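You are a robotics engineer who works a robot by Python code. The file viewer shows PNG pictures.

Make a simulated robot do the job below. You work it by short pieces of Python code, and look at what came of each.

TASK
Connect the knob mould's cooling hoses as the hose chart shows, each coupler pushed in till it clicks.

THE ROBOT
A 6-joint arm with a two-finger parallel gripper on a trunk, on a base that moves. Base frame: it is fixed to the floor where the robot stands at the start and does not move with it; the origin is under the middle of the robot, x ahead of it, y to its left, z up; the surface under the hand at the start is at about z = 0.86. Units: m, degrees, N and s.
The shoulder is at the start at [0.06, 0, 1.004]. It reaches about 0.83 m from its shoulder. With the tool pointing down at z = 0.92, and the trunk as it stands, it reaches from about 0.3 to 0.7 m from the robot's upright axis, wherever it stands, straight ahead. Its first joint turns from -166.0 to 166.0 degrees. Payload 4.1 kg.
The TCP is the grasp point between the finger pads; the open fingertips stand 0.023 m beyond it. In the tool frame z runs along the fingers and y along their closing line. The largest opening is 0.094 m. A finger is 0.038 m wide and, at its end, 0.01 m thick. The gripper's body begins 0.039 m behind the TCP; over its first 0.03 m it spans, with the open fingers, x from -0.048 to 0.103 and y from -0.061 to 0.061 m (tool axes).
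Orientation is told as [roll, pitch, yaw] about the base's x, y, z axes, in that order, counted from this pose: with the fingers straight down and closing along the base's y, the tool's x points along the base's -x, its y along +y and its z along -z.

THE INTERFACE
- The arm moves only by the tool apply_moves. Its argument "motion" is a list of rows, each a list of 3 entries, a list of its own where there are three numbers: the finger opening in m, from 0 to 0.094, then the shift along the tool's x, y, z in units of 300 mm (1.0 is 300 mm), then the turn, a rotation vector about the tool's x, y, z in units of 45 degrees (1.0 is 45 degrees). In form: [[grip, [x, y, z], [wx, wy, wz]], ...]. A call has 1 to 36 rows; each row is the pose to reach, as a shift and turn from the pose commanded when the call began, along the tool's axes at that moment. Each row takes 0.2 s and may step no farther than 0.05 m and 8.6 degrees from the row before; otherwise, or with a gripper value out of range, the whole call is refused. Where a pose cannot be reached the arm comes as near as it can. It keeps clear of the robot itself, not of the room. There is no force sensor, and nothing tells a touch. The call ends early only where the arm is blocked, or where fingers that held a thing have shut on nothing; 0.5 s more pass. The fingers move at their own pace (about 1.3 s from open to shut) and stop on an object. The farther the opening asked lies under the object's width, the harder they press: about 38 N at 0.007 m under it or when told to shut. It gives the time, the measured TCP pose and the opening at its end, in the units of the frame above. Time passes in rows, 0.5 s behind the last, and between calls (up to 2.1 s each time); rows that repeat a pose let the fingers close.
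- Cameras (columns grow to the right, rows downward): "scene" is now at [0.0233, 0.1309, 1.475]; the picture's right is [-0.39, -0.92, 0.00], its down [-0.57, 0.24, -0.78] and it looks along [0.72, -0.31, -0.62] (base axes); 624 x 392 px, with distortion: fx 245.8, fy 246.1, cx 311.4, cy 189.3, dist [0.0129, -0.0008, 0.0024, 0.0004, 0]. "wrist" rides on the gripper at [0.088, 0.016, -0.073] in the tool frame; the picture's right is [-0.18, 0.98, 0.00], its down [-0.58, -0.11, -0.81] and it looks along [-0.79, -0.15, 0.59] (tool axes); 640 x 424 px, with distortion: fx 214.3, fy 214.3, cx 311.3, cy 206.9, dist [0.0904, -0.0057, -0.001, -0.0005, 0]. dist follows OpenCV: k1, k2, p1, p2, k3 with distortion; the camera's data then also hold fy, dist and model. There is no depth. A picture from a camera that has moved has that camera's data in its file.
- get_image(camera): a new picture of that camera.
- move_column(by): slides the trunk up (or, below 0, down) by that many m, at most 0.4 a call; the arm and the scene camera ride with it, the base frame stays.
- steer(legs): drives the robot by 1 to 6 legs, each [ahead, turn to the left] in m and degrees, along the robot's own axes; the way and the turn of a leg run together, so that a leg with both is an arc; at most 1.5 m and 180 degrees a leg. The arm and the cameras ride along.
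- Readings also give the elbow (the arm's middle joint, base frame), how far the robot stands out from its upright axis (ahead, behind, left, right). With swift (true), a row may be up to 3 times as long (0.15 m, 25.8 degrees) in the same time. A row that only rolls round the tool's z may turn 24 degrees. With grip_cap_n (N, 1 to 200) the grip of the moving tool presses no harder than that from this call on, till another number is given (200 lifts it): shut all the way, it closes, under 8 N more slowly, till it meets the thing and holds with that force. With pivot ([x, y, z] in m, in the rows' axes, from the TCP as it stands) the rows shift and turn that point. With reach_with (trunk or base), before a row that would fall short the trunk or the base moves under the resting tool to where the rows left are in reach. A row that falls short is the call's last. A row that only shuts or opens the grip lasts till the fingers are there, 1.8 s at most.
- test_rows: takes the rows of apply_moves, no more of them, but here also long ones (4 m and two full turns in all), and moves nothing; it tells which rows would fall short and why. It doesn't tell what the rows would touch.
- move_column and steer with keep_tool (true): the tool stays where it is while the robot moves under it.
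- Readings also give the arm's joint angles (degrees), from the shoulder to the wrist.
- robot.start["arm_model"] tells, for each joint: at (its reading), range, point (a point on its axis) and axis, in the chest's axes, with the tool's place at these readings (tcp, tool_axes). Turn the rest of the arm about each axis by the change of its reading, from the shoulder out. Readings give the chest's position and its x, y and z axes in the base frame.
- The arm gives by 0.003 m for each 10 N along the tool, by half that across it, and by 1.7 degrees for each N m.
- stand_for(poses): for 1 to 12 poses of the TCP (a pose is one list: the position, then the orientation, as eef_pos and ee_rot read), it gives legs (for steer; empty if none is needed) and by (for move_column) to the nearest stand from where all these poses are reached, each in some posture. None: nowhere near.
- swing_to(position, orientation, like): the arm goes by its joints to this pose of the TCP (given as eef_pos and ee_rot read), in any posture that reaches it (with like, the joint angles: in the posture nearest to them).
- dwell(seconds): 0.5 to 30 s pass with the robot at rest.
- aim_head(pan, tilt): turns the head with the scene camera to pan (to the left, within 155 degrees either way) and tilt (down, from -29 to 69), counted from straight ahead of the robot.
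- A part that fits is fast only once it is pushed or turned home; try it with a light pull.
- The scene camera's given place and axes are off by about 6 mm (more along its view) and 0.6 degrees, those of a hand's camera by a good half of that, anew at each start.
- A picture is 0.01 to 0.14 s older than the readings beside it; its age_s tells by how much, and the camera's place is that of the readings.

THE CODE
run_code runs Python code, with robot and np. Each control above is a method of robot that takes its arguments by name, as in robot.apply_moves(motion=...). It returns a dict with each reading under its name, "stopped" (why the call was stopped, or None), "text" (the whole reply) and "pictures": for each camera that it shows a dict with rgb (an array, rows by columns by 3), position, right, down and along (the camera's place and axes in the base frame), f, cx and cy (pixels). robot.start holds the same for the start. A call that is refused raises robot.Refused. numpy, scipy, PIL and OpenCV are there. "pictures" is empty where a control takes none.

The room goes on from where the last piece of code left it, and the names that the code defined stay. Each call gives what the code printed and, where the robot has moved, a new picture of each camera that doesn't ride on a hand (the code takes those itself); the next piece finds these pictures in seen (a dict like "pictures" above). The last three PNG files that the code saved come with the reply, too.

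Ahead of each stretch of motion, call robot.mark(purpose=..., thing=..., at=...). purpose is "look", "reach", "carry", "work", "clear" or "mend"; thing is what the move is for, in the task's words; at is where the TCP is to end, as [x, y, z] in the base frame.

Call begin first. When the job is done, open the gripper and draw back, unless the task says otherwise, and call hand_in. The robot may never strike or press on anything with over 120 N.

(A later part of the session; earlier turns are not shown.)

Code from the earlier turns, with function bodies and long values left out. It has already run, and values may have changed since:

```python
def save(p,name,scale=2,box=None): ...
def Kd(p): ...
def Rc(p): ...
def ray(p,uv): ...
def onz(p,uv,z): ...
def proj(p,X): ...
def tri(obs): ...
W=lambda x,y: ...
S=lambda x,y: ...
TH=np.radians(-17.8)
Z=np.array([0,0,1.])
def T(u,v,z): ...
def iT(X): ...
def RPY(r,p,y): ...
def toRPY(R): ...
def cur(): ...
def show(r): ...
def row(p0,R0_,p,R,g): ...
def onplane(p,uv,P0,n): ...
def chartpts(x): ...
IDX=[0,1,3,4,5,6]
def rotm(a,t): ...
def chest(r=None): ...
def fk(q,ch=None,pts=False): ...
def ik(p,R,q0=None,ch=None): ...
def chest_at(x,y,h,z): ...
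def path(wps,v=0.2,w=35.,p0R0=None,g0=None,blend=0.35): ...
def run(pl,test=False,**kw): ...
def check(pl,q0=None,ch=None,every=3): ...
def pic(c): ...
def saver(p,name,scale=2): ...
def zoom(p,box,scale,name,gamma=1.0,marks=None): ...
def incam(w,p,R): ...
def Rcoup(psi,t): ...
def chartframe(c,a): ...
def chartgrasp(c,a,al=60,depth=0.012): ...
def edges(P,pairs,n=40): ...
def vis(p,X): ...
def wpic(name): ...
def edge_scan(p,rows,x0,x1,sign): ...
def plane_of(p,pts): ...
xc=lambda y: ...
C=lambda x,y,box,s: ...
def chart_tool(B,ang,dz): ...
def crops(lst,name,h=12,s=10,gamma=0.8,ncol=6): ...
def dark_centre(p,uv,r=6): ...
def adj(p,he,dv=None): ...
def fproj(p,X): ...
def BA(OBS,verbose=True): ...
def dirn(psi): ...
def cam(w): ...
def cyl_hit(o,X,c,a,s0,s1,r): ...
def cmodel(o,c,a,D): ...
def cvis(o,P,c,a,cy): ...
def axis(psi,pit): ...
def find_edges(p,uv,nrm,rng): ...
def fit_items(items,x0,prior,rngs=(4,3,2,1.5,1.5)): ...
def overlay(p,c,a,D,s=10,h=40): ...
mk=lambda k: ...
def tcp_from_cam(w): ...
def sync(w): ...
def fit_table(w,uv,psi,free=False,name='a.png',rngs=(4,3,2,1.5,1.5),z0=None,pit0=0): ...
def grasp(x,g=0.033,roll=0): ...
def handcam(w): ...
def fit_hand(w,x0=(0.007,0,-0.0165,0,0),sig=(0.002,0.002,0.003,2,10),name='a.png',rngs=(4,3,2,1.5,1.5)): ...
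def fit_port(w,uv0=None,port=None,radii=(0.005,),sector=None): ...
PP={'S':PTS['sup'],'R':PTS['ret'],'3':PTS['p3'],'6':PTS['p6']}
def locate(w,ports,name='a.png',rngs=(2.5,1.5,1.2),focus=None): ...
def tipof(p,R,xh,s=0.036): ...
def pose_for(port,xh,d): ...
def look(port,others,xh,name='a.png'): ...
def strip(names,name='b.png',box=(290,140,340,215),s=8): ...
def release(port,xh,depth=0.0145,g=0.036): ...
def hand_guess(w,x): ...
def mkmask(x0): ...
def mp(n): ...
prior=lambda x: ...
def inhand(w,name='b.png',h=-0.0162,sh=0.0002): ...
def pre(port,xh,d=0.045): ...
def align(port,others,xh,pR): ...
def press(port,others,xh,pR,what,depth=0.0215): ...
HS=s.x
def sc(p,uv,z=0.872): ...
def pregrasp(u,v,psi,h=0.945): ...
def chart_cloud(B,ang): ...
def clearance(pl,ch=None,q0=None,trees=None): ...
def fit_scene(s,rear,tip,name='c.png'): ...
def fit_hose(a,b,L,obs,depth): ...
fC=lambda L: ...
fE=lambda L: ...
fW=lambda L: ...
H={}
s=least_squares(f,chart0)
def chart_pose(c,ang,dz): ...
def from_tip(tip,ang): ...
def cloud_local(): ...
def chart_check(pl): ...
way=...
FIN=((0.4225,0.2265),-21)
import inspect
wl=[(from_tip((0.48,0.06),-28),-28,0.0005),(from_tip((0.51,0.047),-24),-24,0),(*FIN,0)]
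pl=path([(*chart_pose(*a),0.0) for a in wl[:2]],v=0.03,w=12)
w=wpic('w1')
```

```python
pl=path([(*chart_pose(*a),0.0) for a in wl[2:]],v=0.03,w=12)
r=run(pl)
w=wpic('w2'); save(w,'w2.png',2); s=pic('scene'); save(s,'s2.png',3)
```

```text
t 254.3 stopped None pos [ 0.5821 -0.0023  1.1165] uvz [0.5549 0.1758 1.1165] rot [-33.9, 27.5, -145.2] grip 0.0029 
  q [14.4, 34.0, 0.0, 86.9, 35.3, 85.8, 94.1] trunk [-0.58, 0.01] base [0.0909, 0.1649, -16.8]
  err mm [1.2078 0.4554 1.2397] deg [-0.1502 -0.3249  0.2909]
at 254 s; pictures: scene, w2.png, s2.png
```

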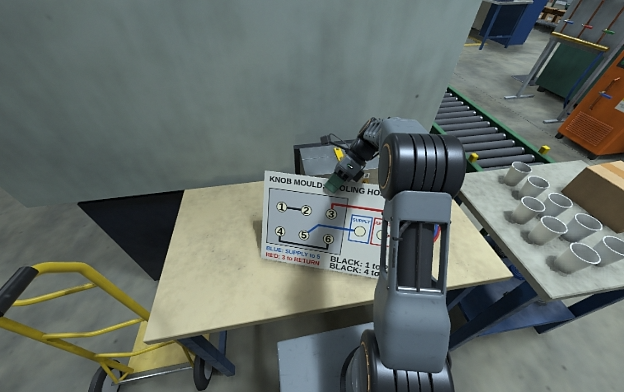

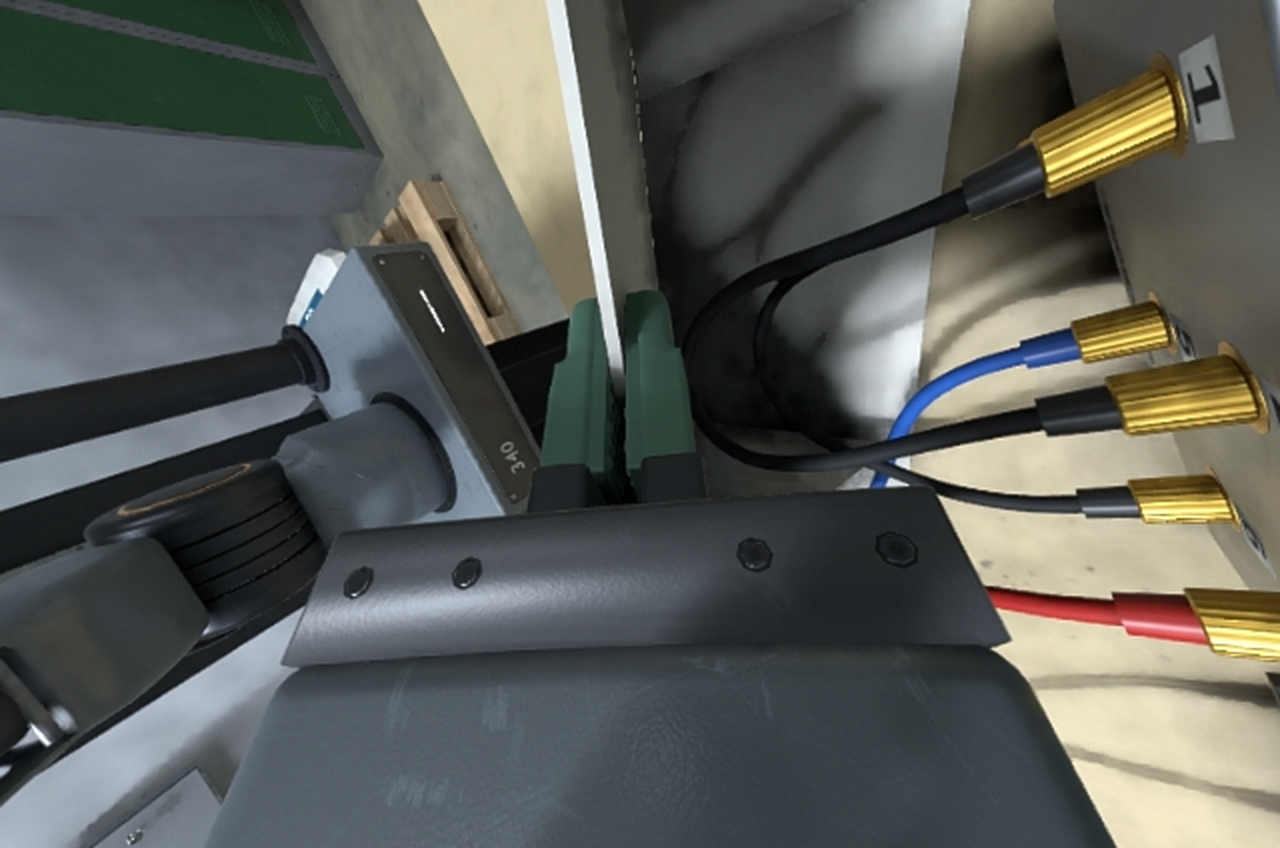

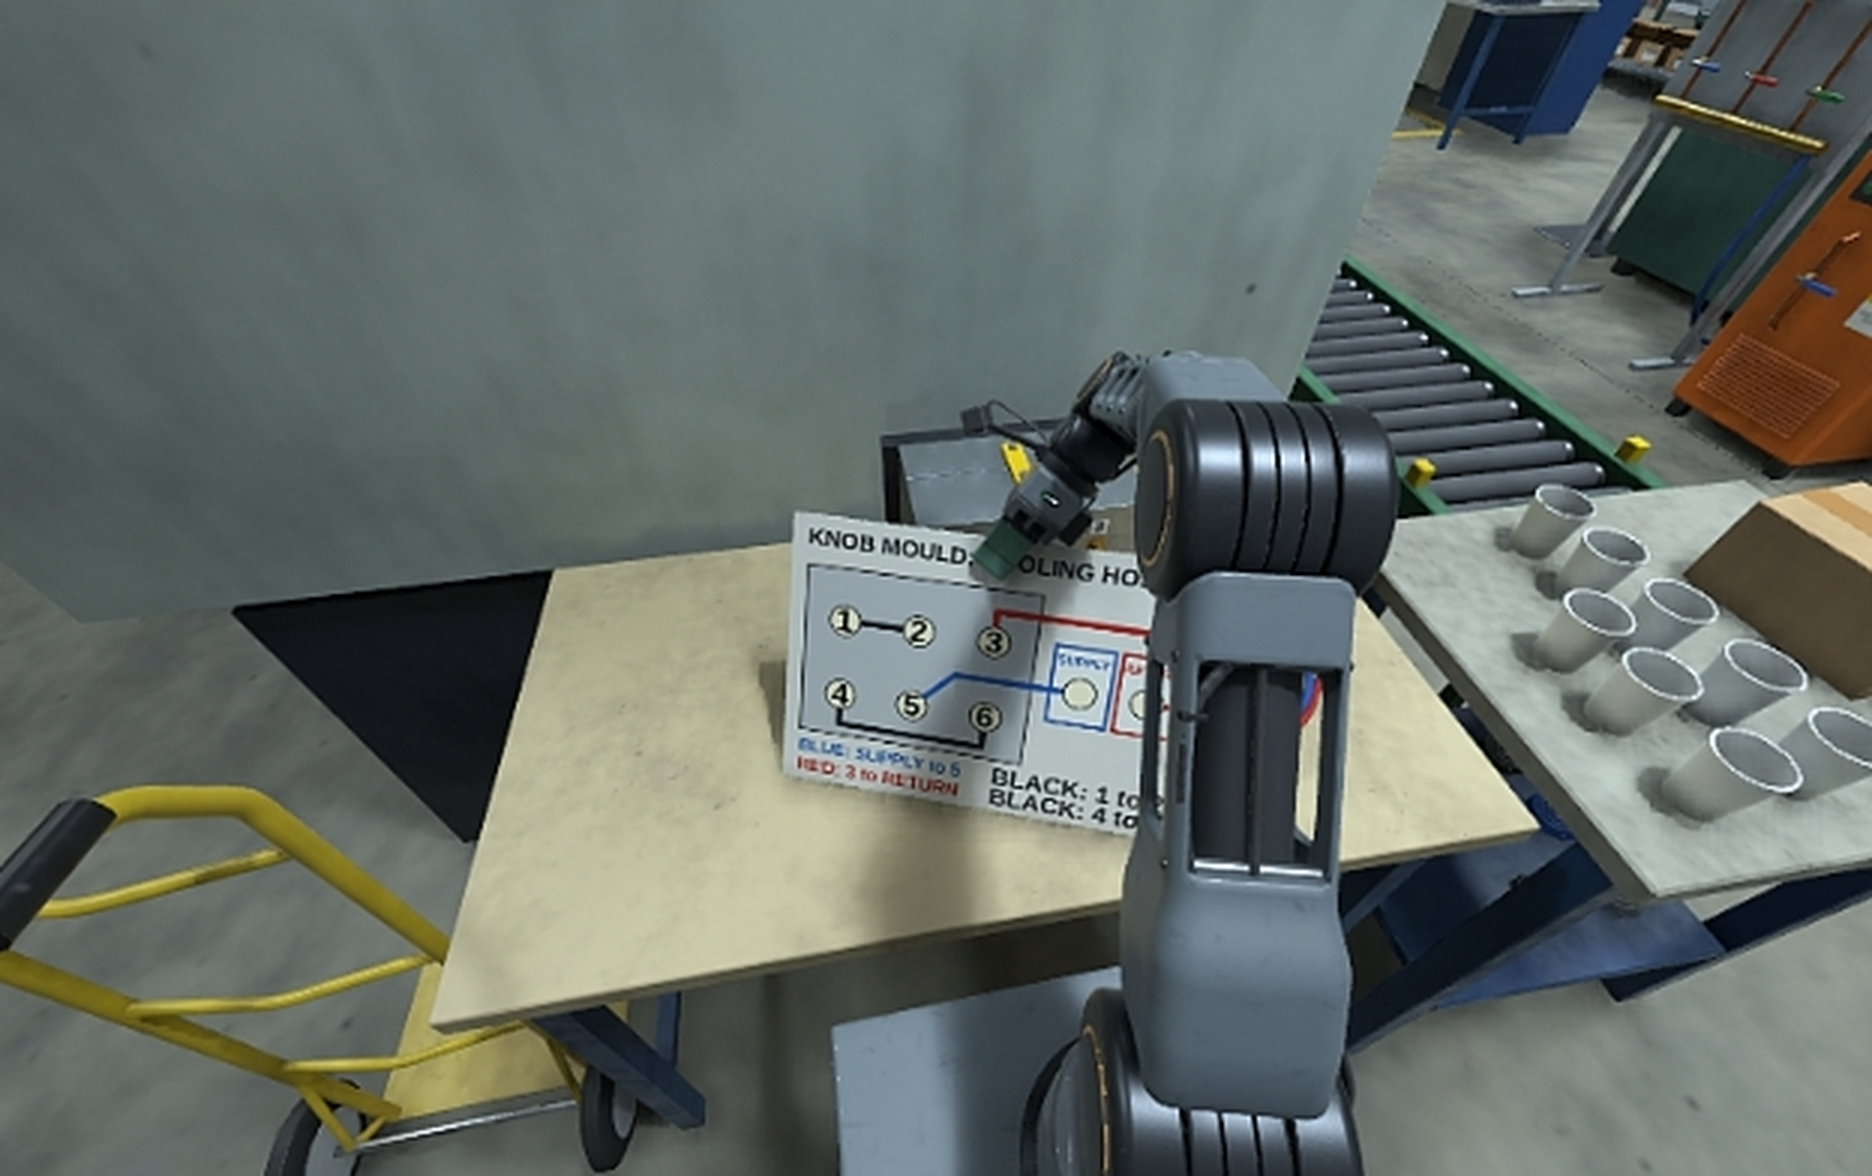

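```python
zoom(w,(320,90,560,270),6,'z2.png',0.5)
def cpar(c,ang):
    X=T(c[0],c[1],0.862); return [X[0],X[1],TH+np.radians(ang),np.radians(29.8),0.42,0.3038]
P=chartpts(cpar(*FIN)); print(np.array([iT(x) for x in P]))
print(np.array([fproj(adj(s,HS),x) for x in P]).reshape(-1,2)*3+1)
s00=robot.start['pictures']['scene']; save(s00,'s00.png',3)
P0=chartpts(cpar((0.456,0.199),3.1)); print(np.array([fproj(adj(s00,HS),x) for x in P0]).reshape(-1,2)*3+1)
```

```text
[[ 0.4978  0.4226  0.862 ]
 [ 0.3472  0.0304  0.862 ]
 [ 0.6387  0.3684  1.1256]
 [ 0.4882 -0.0237  1.1256]]
[[ 782.9241  772.0998]
 [1162.1605  843.9212]
 [ 797.5846  509.199 ]
 [1221.8354  568.4501]]
[[ 600.123   782.8688]
 [1015.9865  731.1945]
 [ 554.0091  471.7297]
 [ 999.7607  440.3674]]
at 254 s; pictures: z2.png, s00.png
```

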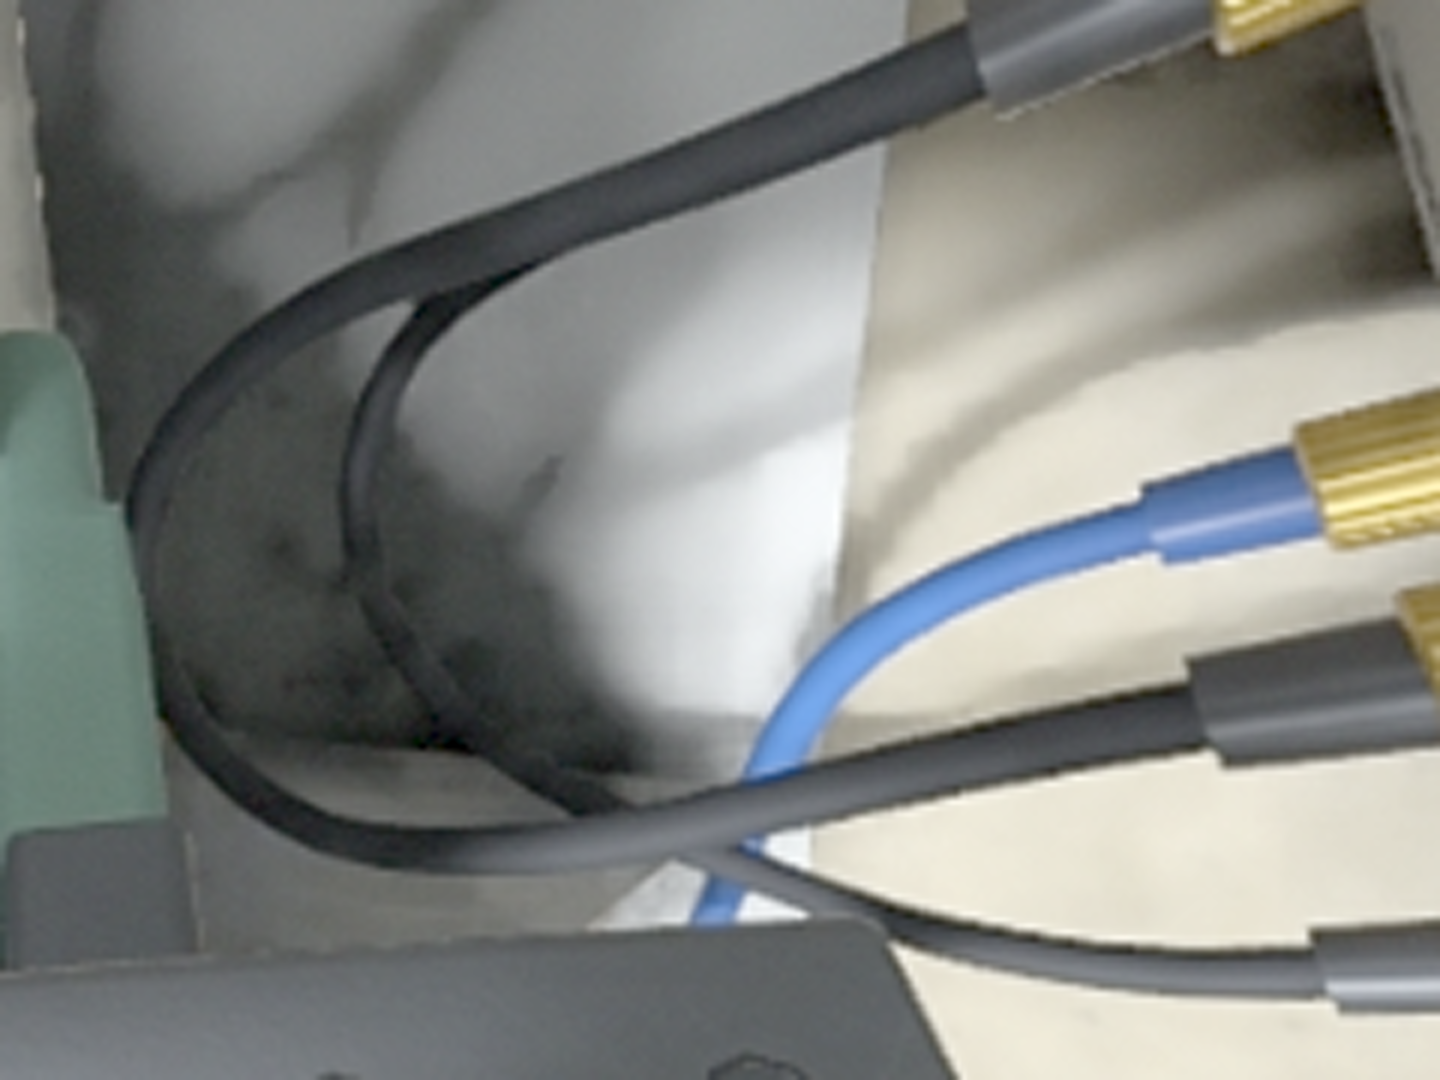

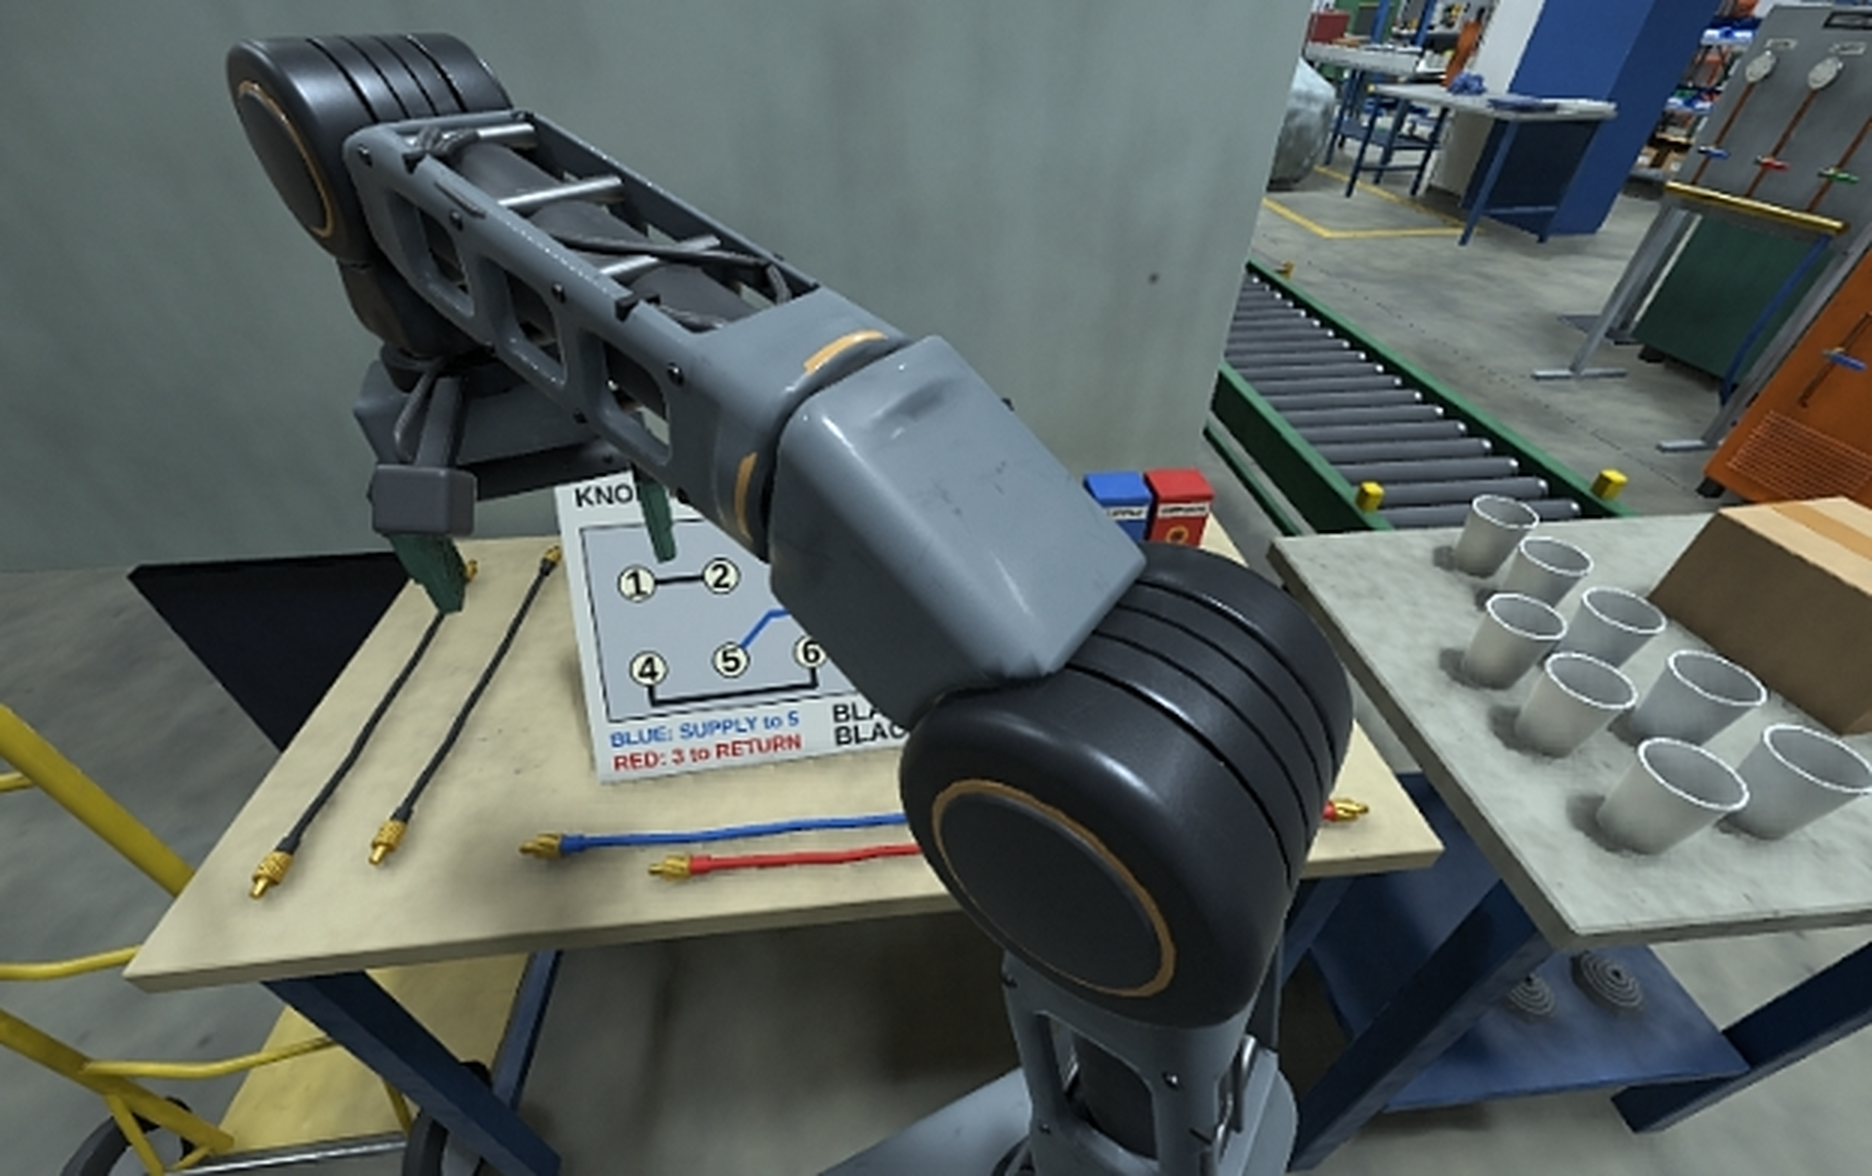

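```python
FIN=((0.4285,0.2245),-21)
pF,RF=chart_pose(*FIN,-0.0005)
robot.mark(purpose='carry',thing='hose chart',at=[float(x) for x in pF])
r=run(path([(pF,RF,0.0)],v=0.03,w=12))
w3=wpic('w3'); s3=pic('scene')
upb=Z*np.cos(np.radians(30))+dirn(-21)*0.5
robot.mark(purpose='clear',thing='hose chart',at=[float(x) for x in pF+upb*0.075])
r=run([(pF,RF,0.04)])
w4=wpic('w4'); save(w3,'w3.png',2); save(w4,'w4.png',2); s4=pic('scene'); save(s4,'s4.png',3)
P=chartpts(cpar(*FIN));print(fproj(adj(s4,HS),P)*3+1)
```

```text
t 255.4 stopped None pos [ 0.5865 -0.0076  1.1166] uvz [0.5607 0.1721 1.1166] rot [-34.0, 27.4, -145.4] grip 0.0029 
  q [14.5, 35.2, 0.0, 85.0, 35.2, 86.4, 94.5] trunk [-0.58, 0.01] base [0.0909, 0.1649, -16.8]
  err mm [ 1.0173 -1.2458  1.8397] deg [-0.1342 -0.192   0.1371]
t 256.3 stopped None pos [ 0.5865 -0.0075  1.1164] uvz [0.5607 0.1721 1.1164] rot [-33.9, 27.4, -145.3] grip 0.0399 
  q [14.5, 35.2, 0.0, 85.0, 35.2, 86.4, 94.5] trunk [-0.58, 0.01] base [0.0909, 0.1649, -16.8]
  err mm [ 0.9867 -1.1506  1.6397] deg [-0.2072 -0.2425  0.1911]
[[ 784.6278  767.0456]
 [1161.8     838.122 ]
 [ 799.3945  505.1753]
 [1221.0939  563.7641]]
at 256 s; pictures: scene, w3.png, w4.png, s4.png
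```

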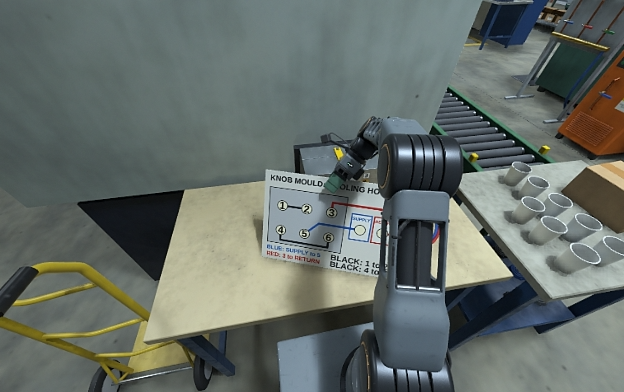

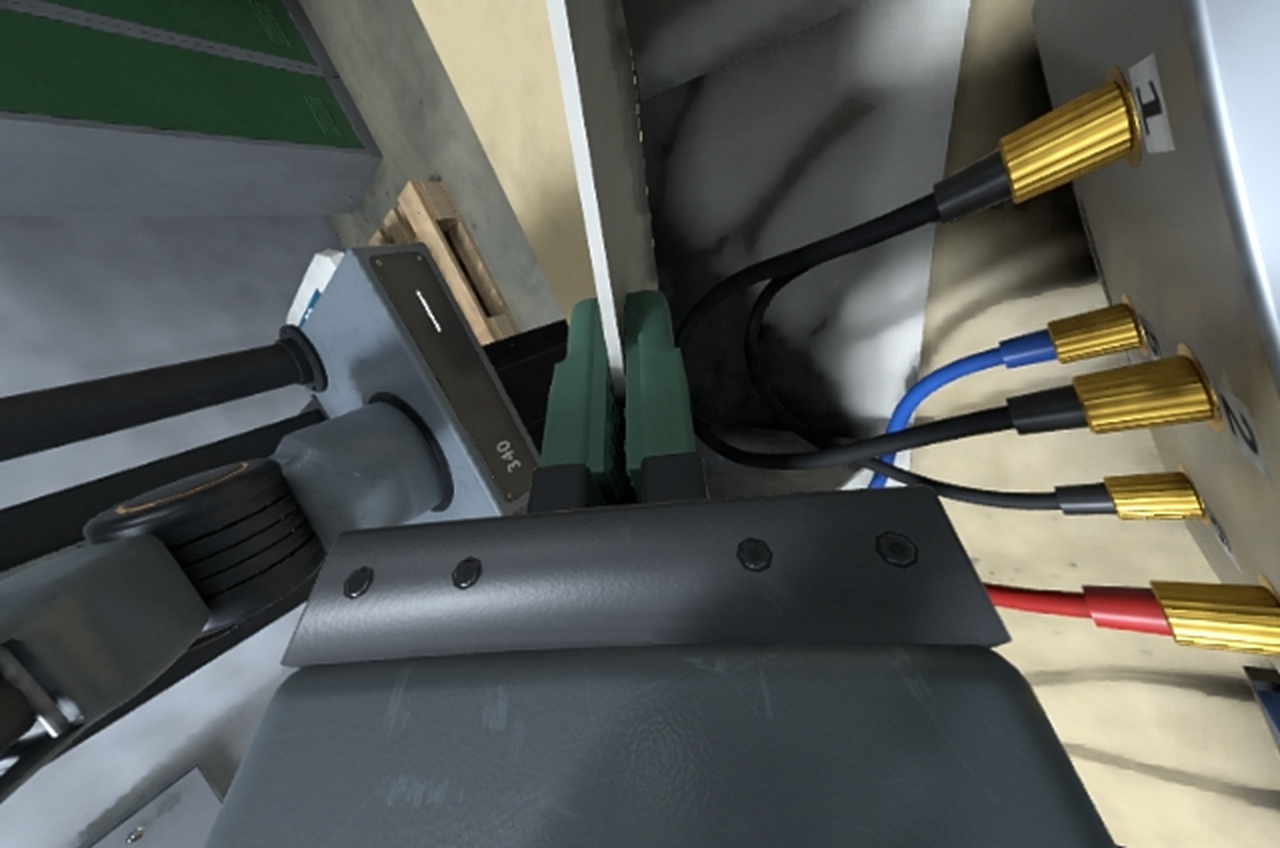

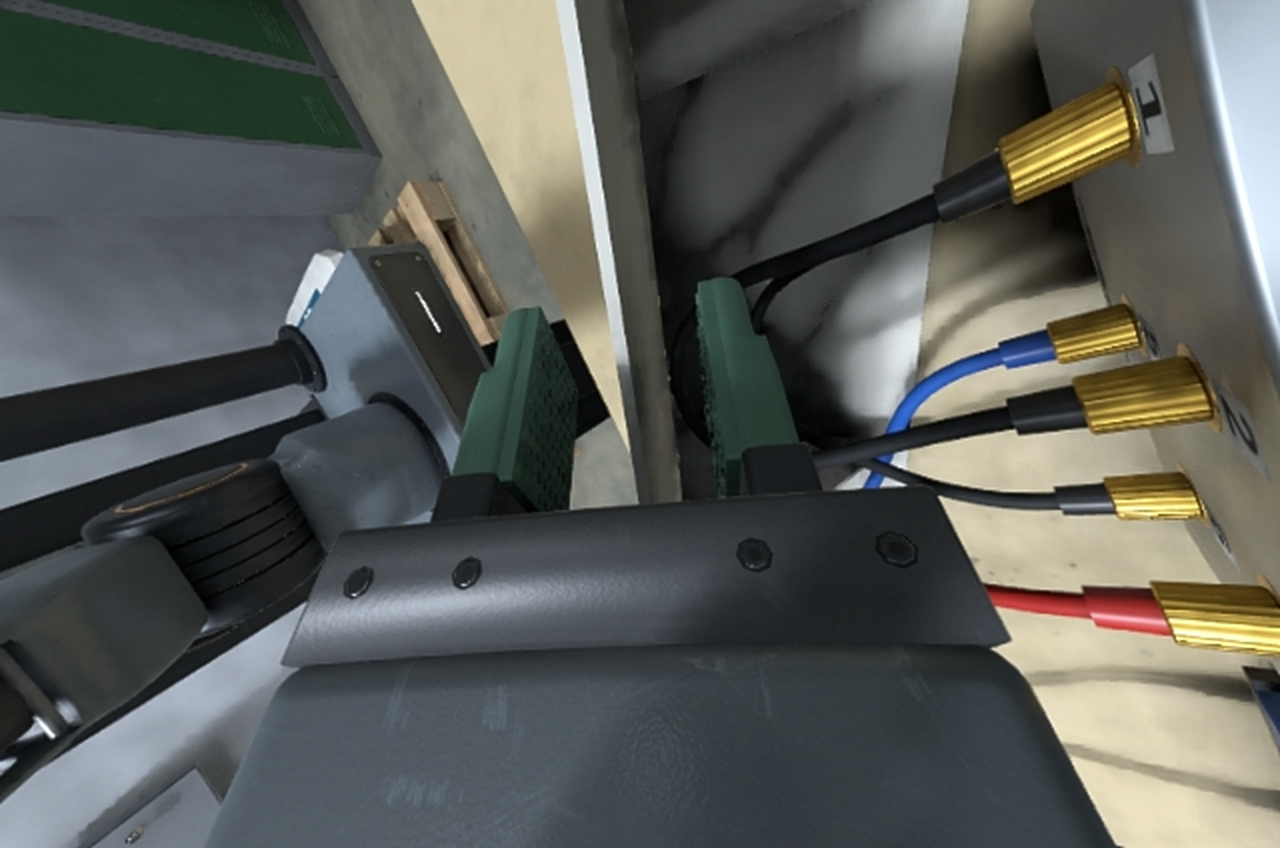

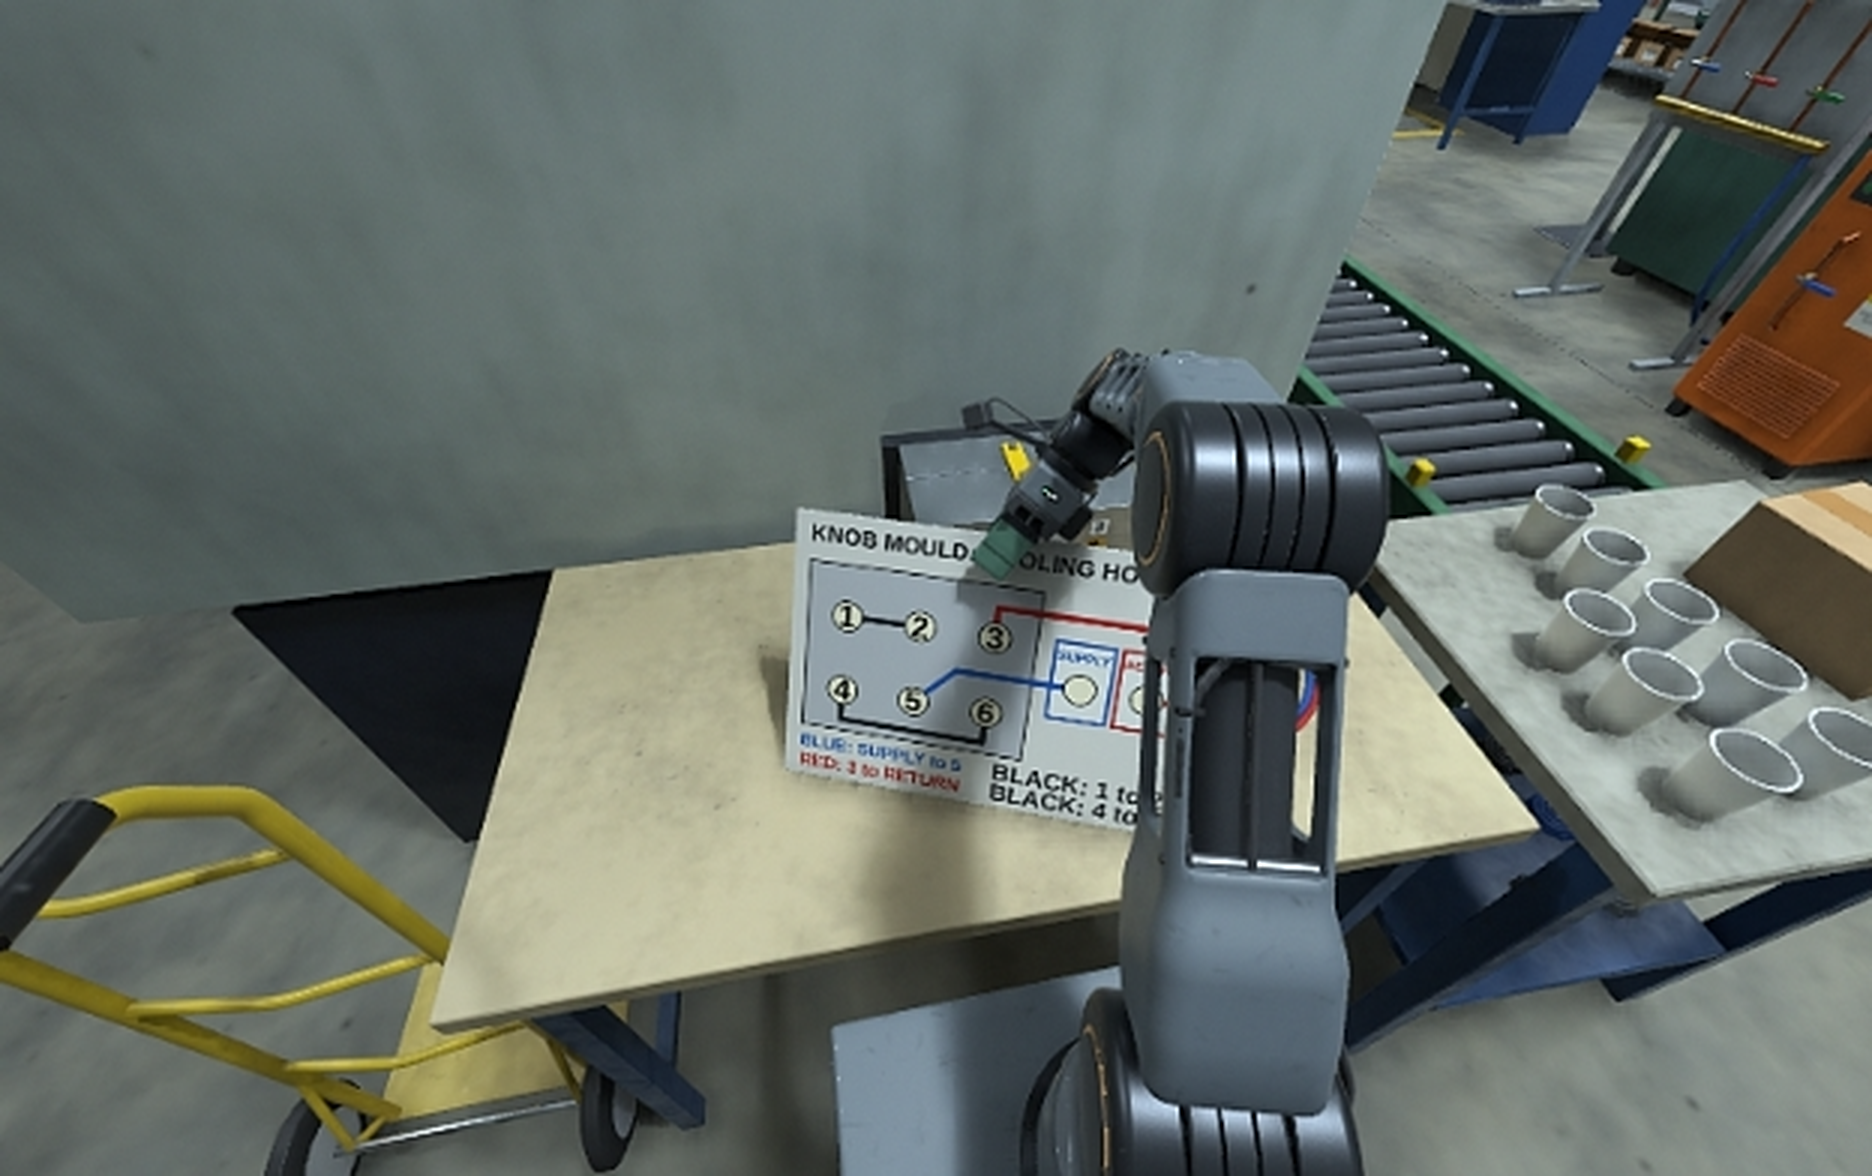

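```python
print({k:iT(v) for k,v in PP.items()})
p1=pF+upb*0.075
for tgt in [(0.56,0.10,1.26),(0.54,0.0,1.27),(0.52,-0.1,1.27),(0.5,-0.18,1.27)]:
    p2=T(*tgt); d=dict(cam(w4)); d['position']=np.array(d['position'])+p2-pF
    print(tgt,{k:np.round(fproj(d,v)[0]*2) for k,v in PP.items()})
    pl=path([(p1,RF,0.05,0.1),(p2,RF,0.094)],v=0.2); run(pl,test=True)
    q,e=ik(p2,RF,None);print(np.round(q[IDX]),e,[iT(j) for j in fk(q,None,True)[2]])
```

```text
{'S': array([ 0.6606, -0.1595,  0.9625]), 'R': array([ 0.6602, -0.2331,  0.9626]), '3': array([0.6614, 0.0231, 1.0024]), '6': array([0.6612, 0.0231, 0.9274]), '1': array([0.6618, 0.1827, 1.0025]), '2': array([0.6615, 0.1029, 1.0023]), '4': array([0.6618, 0.1827, 0.9275]), '5': array([0.6615, 0.1029, 0.9273])}
(0.56, 0.1, 1.26) {'S': array([1185.,  560.]), 'R': array([1227.,  662.]), '3': array([1102.,  305.]), '6': array([1079.,  282.]), '1': array([1016.,  -13.]), '2': array([1058.,  158.]), '4': array([1009.,   25.]), '5': array([1043.,  161.])}
every row is in reach
[ 22.  34.  63.  34. 111. 102.] 2.7780318480922686e-05 [array([0.0932, 0.183 , 0.9889]), array([0.0932, 0.183 , 1.1498]), array([0.2819, 0.1092, 1.39  ]), array([0.3854, 0.0688, 1.4145]), array([ 0.5975, -0.0141,  1.39  ]), array([0.5826, 0.031 , 1.3386])]
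(0.54, 0.0, 1.27) {'S': array([1182.,  402.]), 'R': array([1221.,  512.]), '3': array([1109.,   85.]), '6': array([1082.,  103.]), '1': array([1028., -337.]), '2': array([1069., -104.]), '4': array([1016., -217.]), '5': array([1050.,  -44.])}
would fall short: row 10, 11 (row 10: joint 5 at its end (1 is at the shoulder); short by 0.029 m and 0.0 degrees; no clear posture reaches the last pose from here; it does with the base 0.1 m ahead and 0.0 to the left; it does with the tool turned by [-1.0, -11.0, -10.0] degrees about the base axes; with reach_with the robot looks for a place from which the rows are in reach)
[ 33.  37.  55.  31. 115.  95.] 9.923619906634904 [array([0.0932, 0.183 , 0.9889]), array([0.0932, 0.183 , 1.1498]), array([0.2761, 0.0692, 1.3786]), array([0.3686, 0.0116, 1.411 ]), array([ 0.5629, -0.1094,  1.4029]), array([ 0.5533, -0.0654,  1.3494])]
(0.52, -0.1, 1.27) {'S': array([1194.,  222.]), 'R': array([1230.,  350.]), '3': array([1136., -225.]), '6': array([1099., -131.]), '1': array([1043., -835.]), '2': array([1095., -498.]), '4': array([1029., -565.]), '5': array([1066., -328.])}
would fall short: row 10, 11, 12, 13 (row 10: joint 5 at its end (1 is at the shoulder); short by 0.041 m and 0.0 degrees; no clear posture reaches the last pose from here; it does with the base 0.45 m ahead and 0.0 to the left; it does with the tool turned by [-1.0, -22.0, -20.0] degrees about the base axes; with reach_with the robot looks for a place from which the rows are in reach)
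[ 42.  41.  46.  27. 115.  88.] 27.758417540639105 [array([0.0932, 0.183 , 0.9889]), array([0.0932, 0.183 , 1.1498]), array([0.2681, 0.028 , 1.3599]), array([ 0.3477, -0.0425,  1.4002]), array([ 0.519 , -0.1943,  1.4087]), array([ 0.5176, -0.1545,  1.3511])]
(0.5, -0.18, 1.27) {'S': array([1231.,   29.]), 'R': array([1263.,  185.]), '3': array([1190., -612.]), '6': array([1134., -400.]), '1': array([ 1041., -1338.]), '2': array([1134., -978.]), '4': array([1049., -958.]), '5': array([1098., -659.])}
would fall short: row 10, 11, 12, 13, 14, 15 (row 10: joint 5 at its end (1 is at the shoulder); short by 0.031 m and 0.0 degrees; no clear posture reaches the last pose from here; with reach_with the robot looks for a place from which the rows are in reach)
[ 49.  47.  36.  24. 115.  82.] 44.39513118745622 [array([0.0932, 0.183 , 0.9889]), array([0.0932, 0.183 , 1.1498]), array([ 0.2607, -0.0066,  1.3361]), array([ 0.3287, -0.0835,  1.3852]), array([ 0.4792, -0.2539,  1.4131]), array([ 0.4841, -0.2198,  1.3522])]
at 256 s; pictures: scene
```

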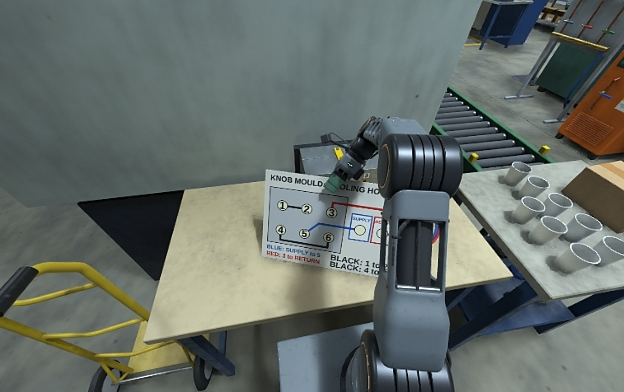

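```python
p2=T(0.56,0.12,1.26); R2=rotm(dirn(90),np.radians(-14))@RF
pl=path([(p1,RF,0.05,0.1),(p2,R2,0.094)],v=0.2)
run(pl,test=True)
robot.mark(purpose='clear',thing='hose chart',at=[float(x) for x in p2])
r=run(pl)
w5=wpic('w5'); save(w5,'w5.png',3); s5=pic('scene'); save(s5,'s5.png',3)
P=chartpts(cpar(*FIN));print(fproj(adj(s5,HS),P)*3+1, fproj(cam(w5),P)*3+1)
```

```text
every row is in reach
t 258.6 stopped None pos [ 0.5702 -0.0566  1.2615] uvz [0.5602 0.1204 1.2615] rot [-20.2, 35.1, -138.2] grip 0.094 
  q [21.2, 24.8, 0.0, 74.8, 36.5, 96.6, 92.5] trunk [-0.58, 0.01] base [0.0909, 0.1649, -16.8]
  err mm [0.2065 0.4169 1.5   ] deg [-0.4184 -0.1676  0.0858]
[[ 784.6923  766.9324]
 [1161.8407  838.0059]
 [ 799.5122  505.0556]
 [1221.1537  563.6591]] [[ 903.5081   40.41  ]
 [ 963.011   641.6145]
 [1022.1312 -857.4852]
 [1079.4648  860.5318]]
at 259 s; pictures: scene, w5.png, s5.png
```

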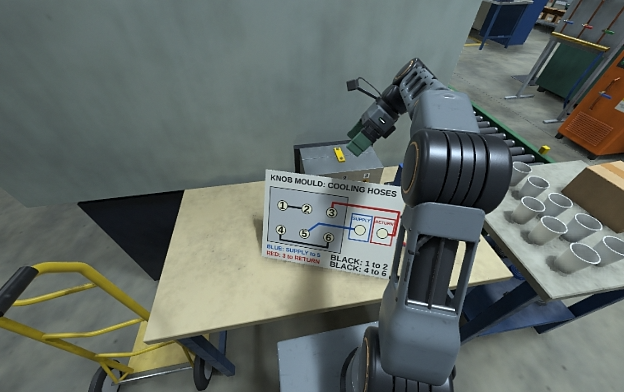

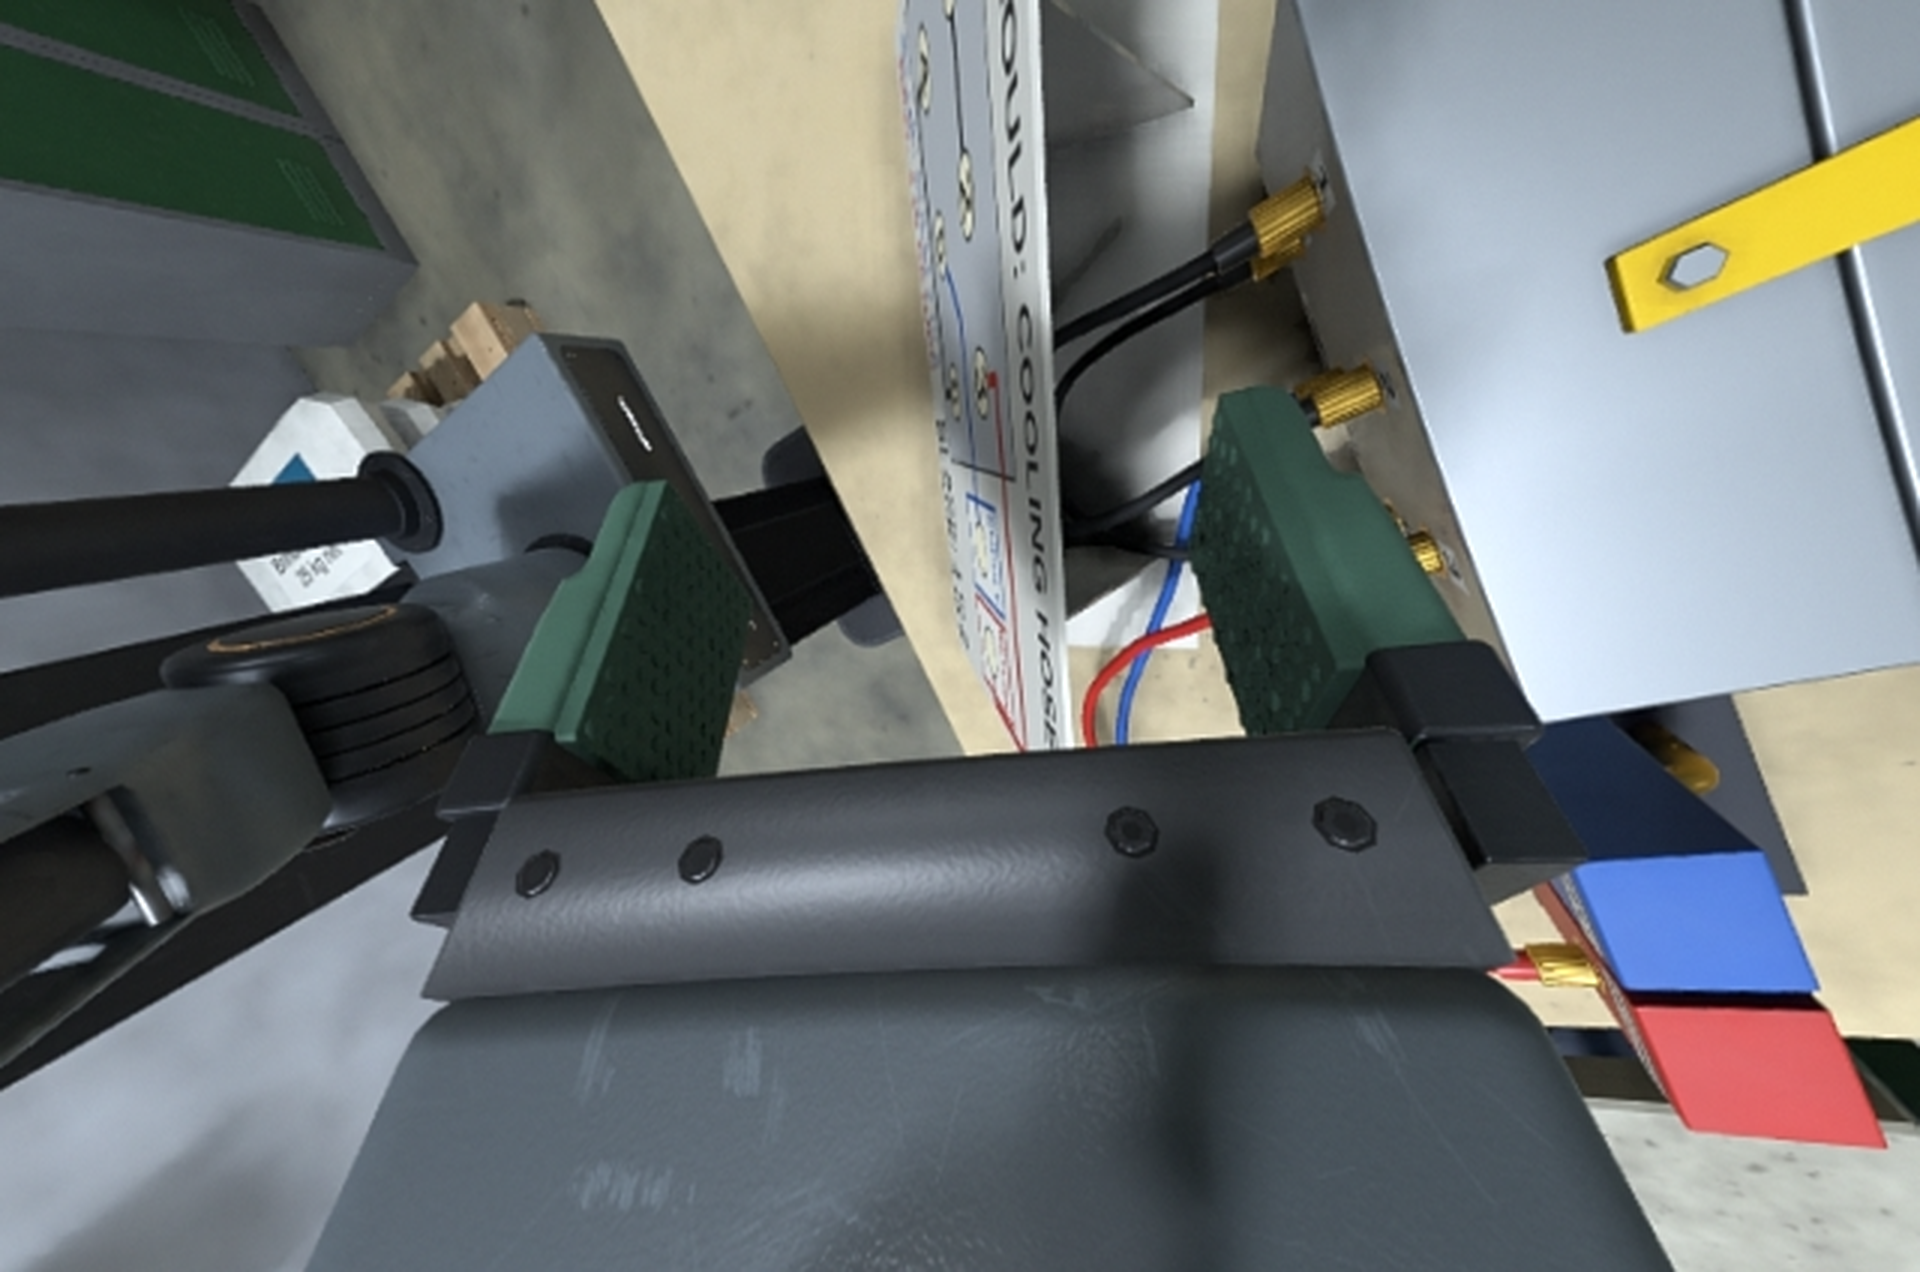

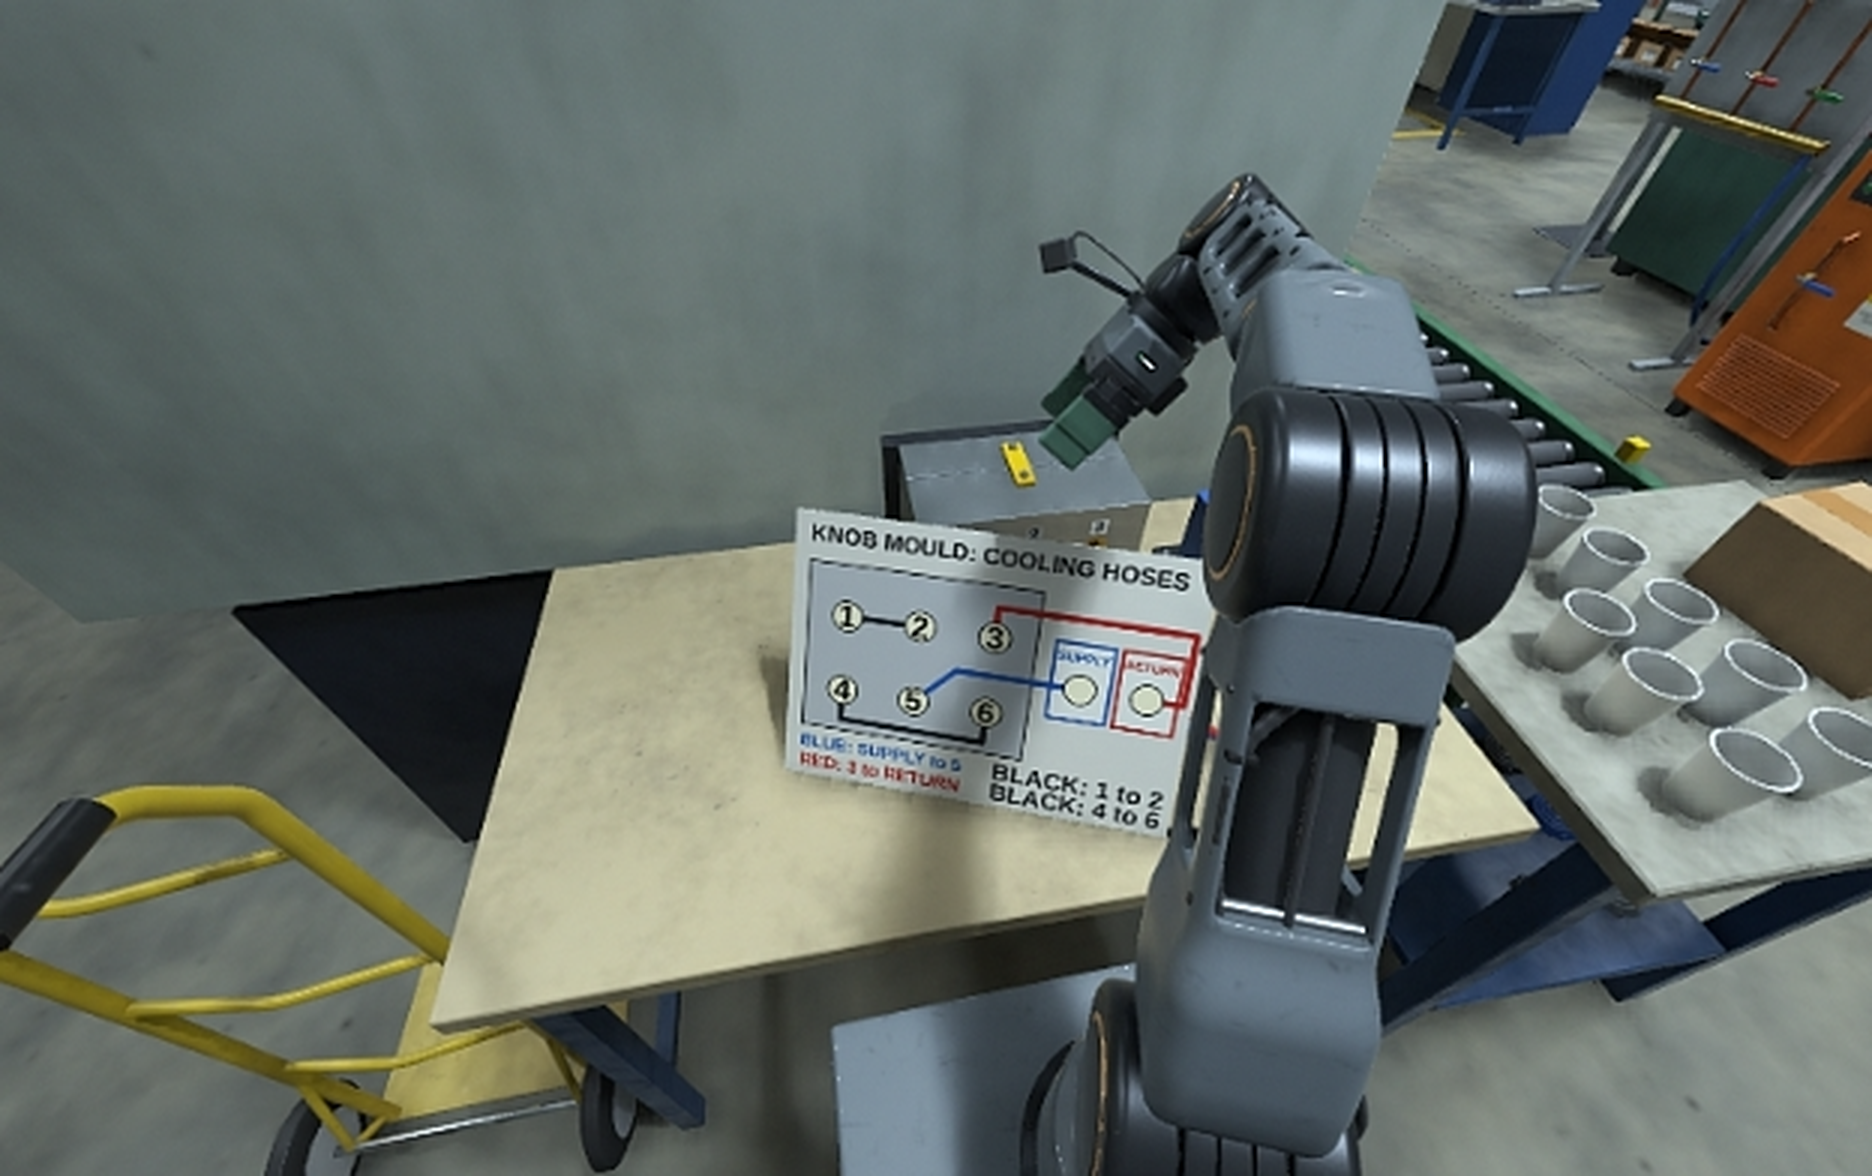

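```python
from scipy.optimize import least_squares
obs=np.array([S(785,769),S(1167,838),S(798,507)])
f=lambda x:(fproj(adj(s5,HS),chartpts(cpar(x[:2],x[2]))[:3])-obs).ravel()
o=least_squares(f,[0.4285,0.2245,-21],x_scale=[.01,.01,1]);x=o.x;print(x,o.fun.round(2))
for dd in (0,0.075,0.096):
    a=np.array(x[:2])+dd*np.array([np.cos(np.radians(x[2])),np.sin(np.radians(x[2]))]);b=np.array([0.456,0.199])+dd*np.array([np.cos(np.radians(3.1)),np.sin(np.radians(3.1))])
    print(dd,np.linalg.norm(a-b))
zoom(w5,(460,240,620,380),7,'z5.png',0.8,fproj(cam(w5),np.array([PP['S'],PP['R'],PP['S']-dirn(0)*0.035])))
zoom(s4,(390,190,480,270),10,'z4.png',0.8,fproj(adj(s4,HS),H['blue'][::4]))
```

```text
[  0.4263   0.2223 -20.3546] [ 0.34  0.4  -0.82 -0.16  0.48  0.15]
0 0.037742310377145705
0.075 0.034936883611754836
0.096 0.038686389882693475
at 259 s; pictures: z5.png, z4.png
```

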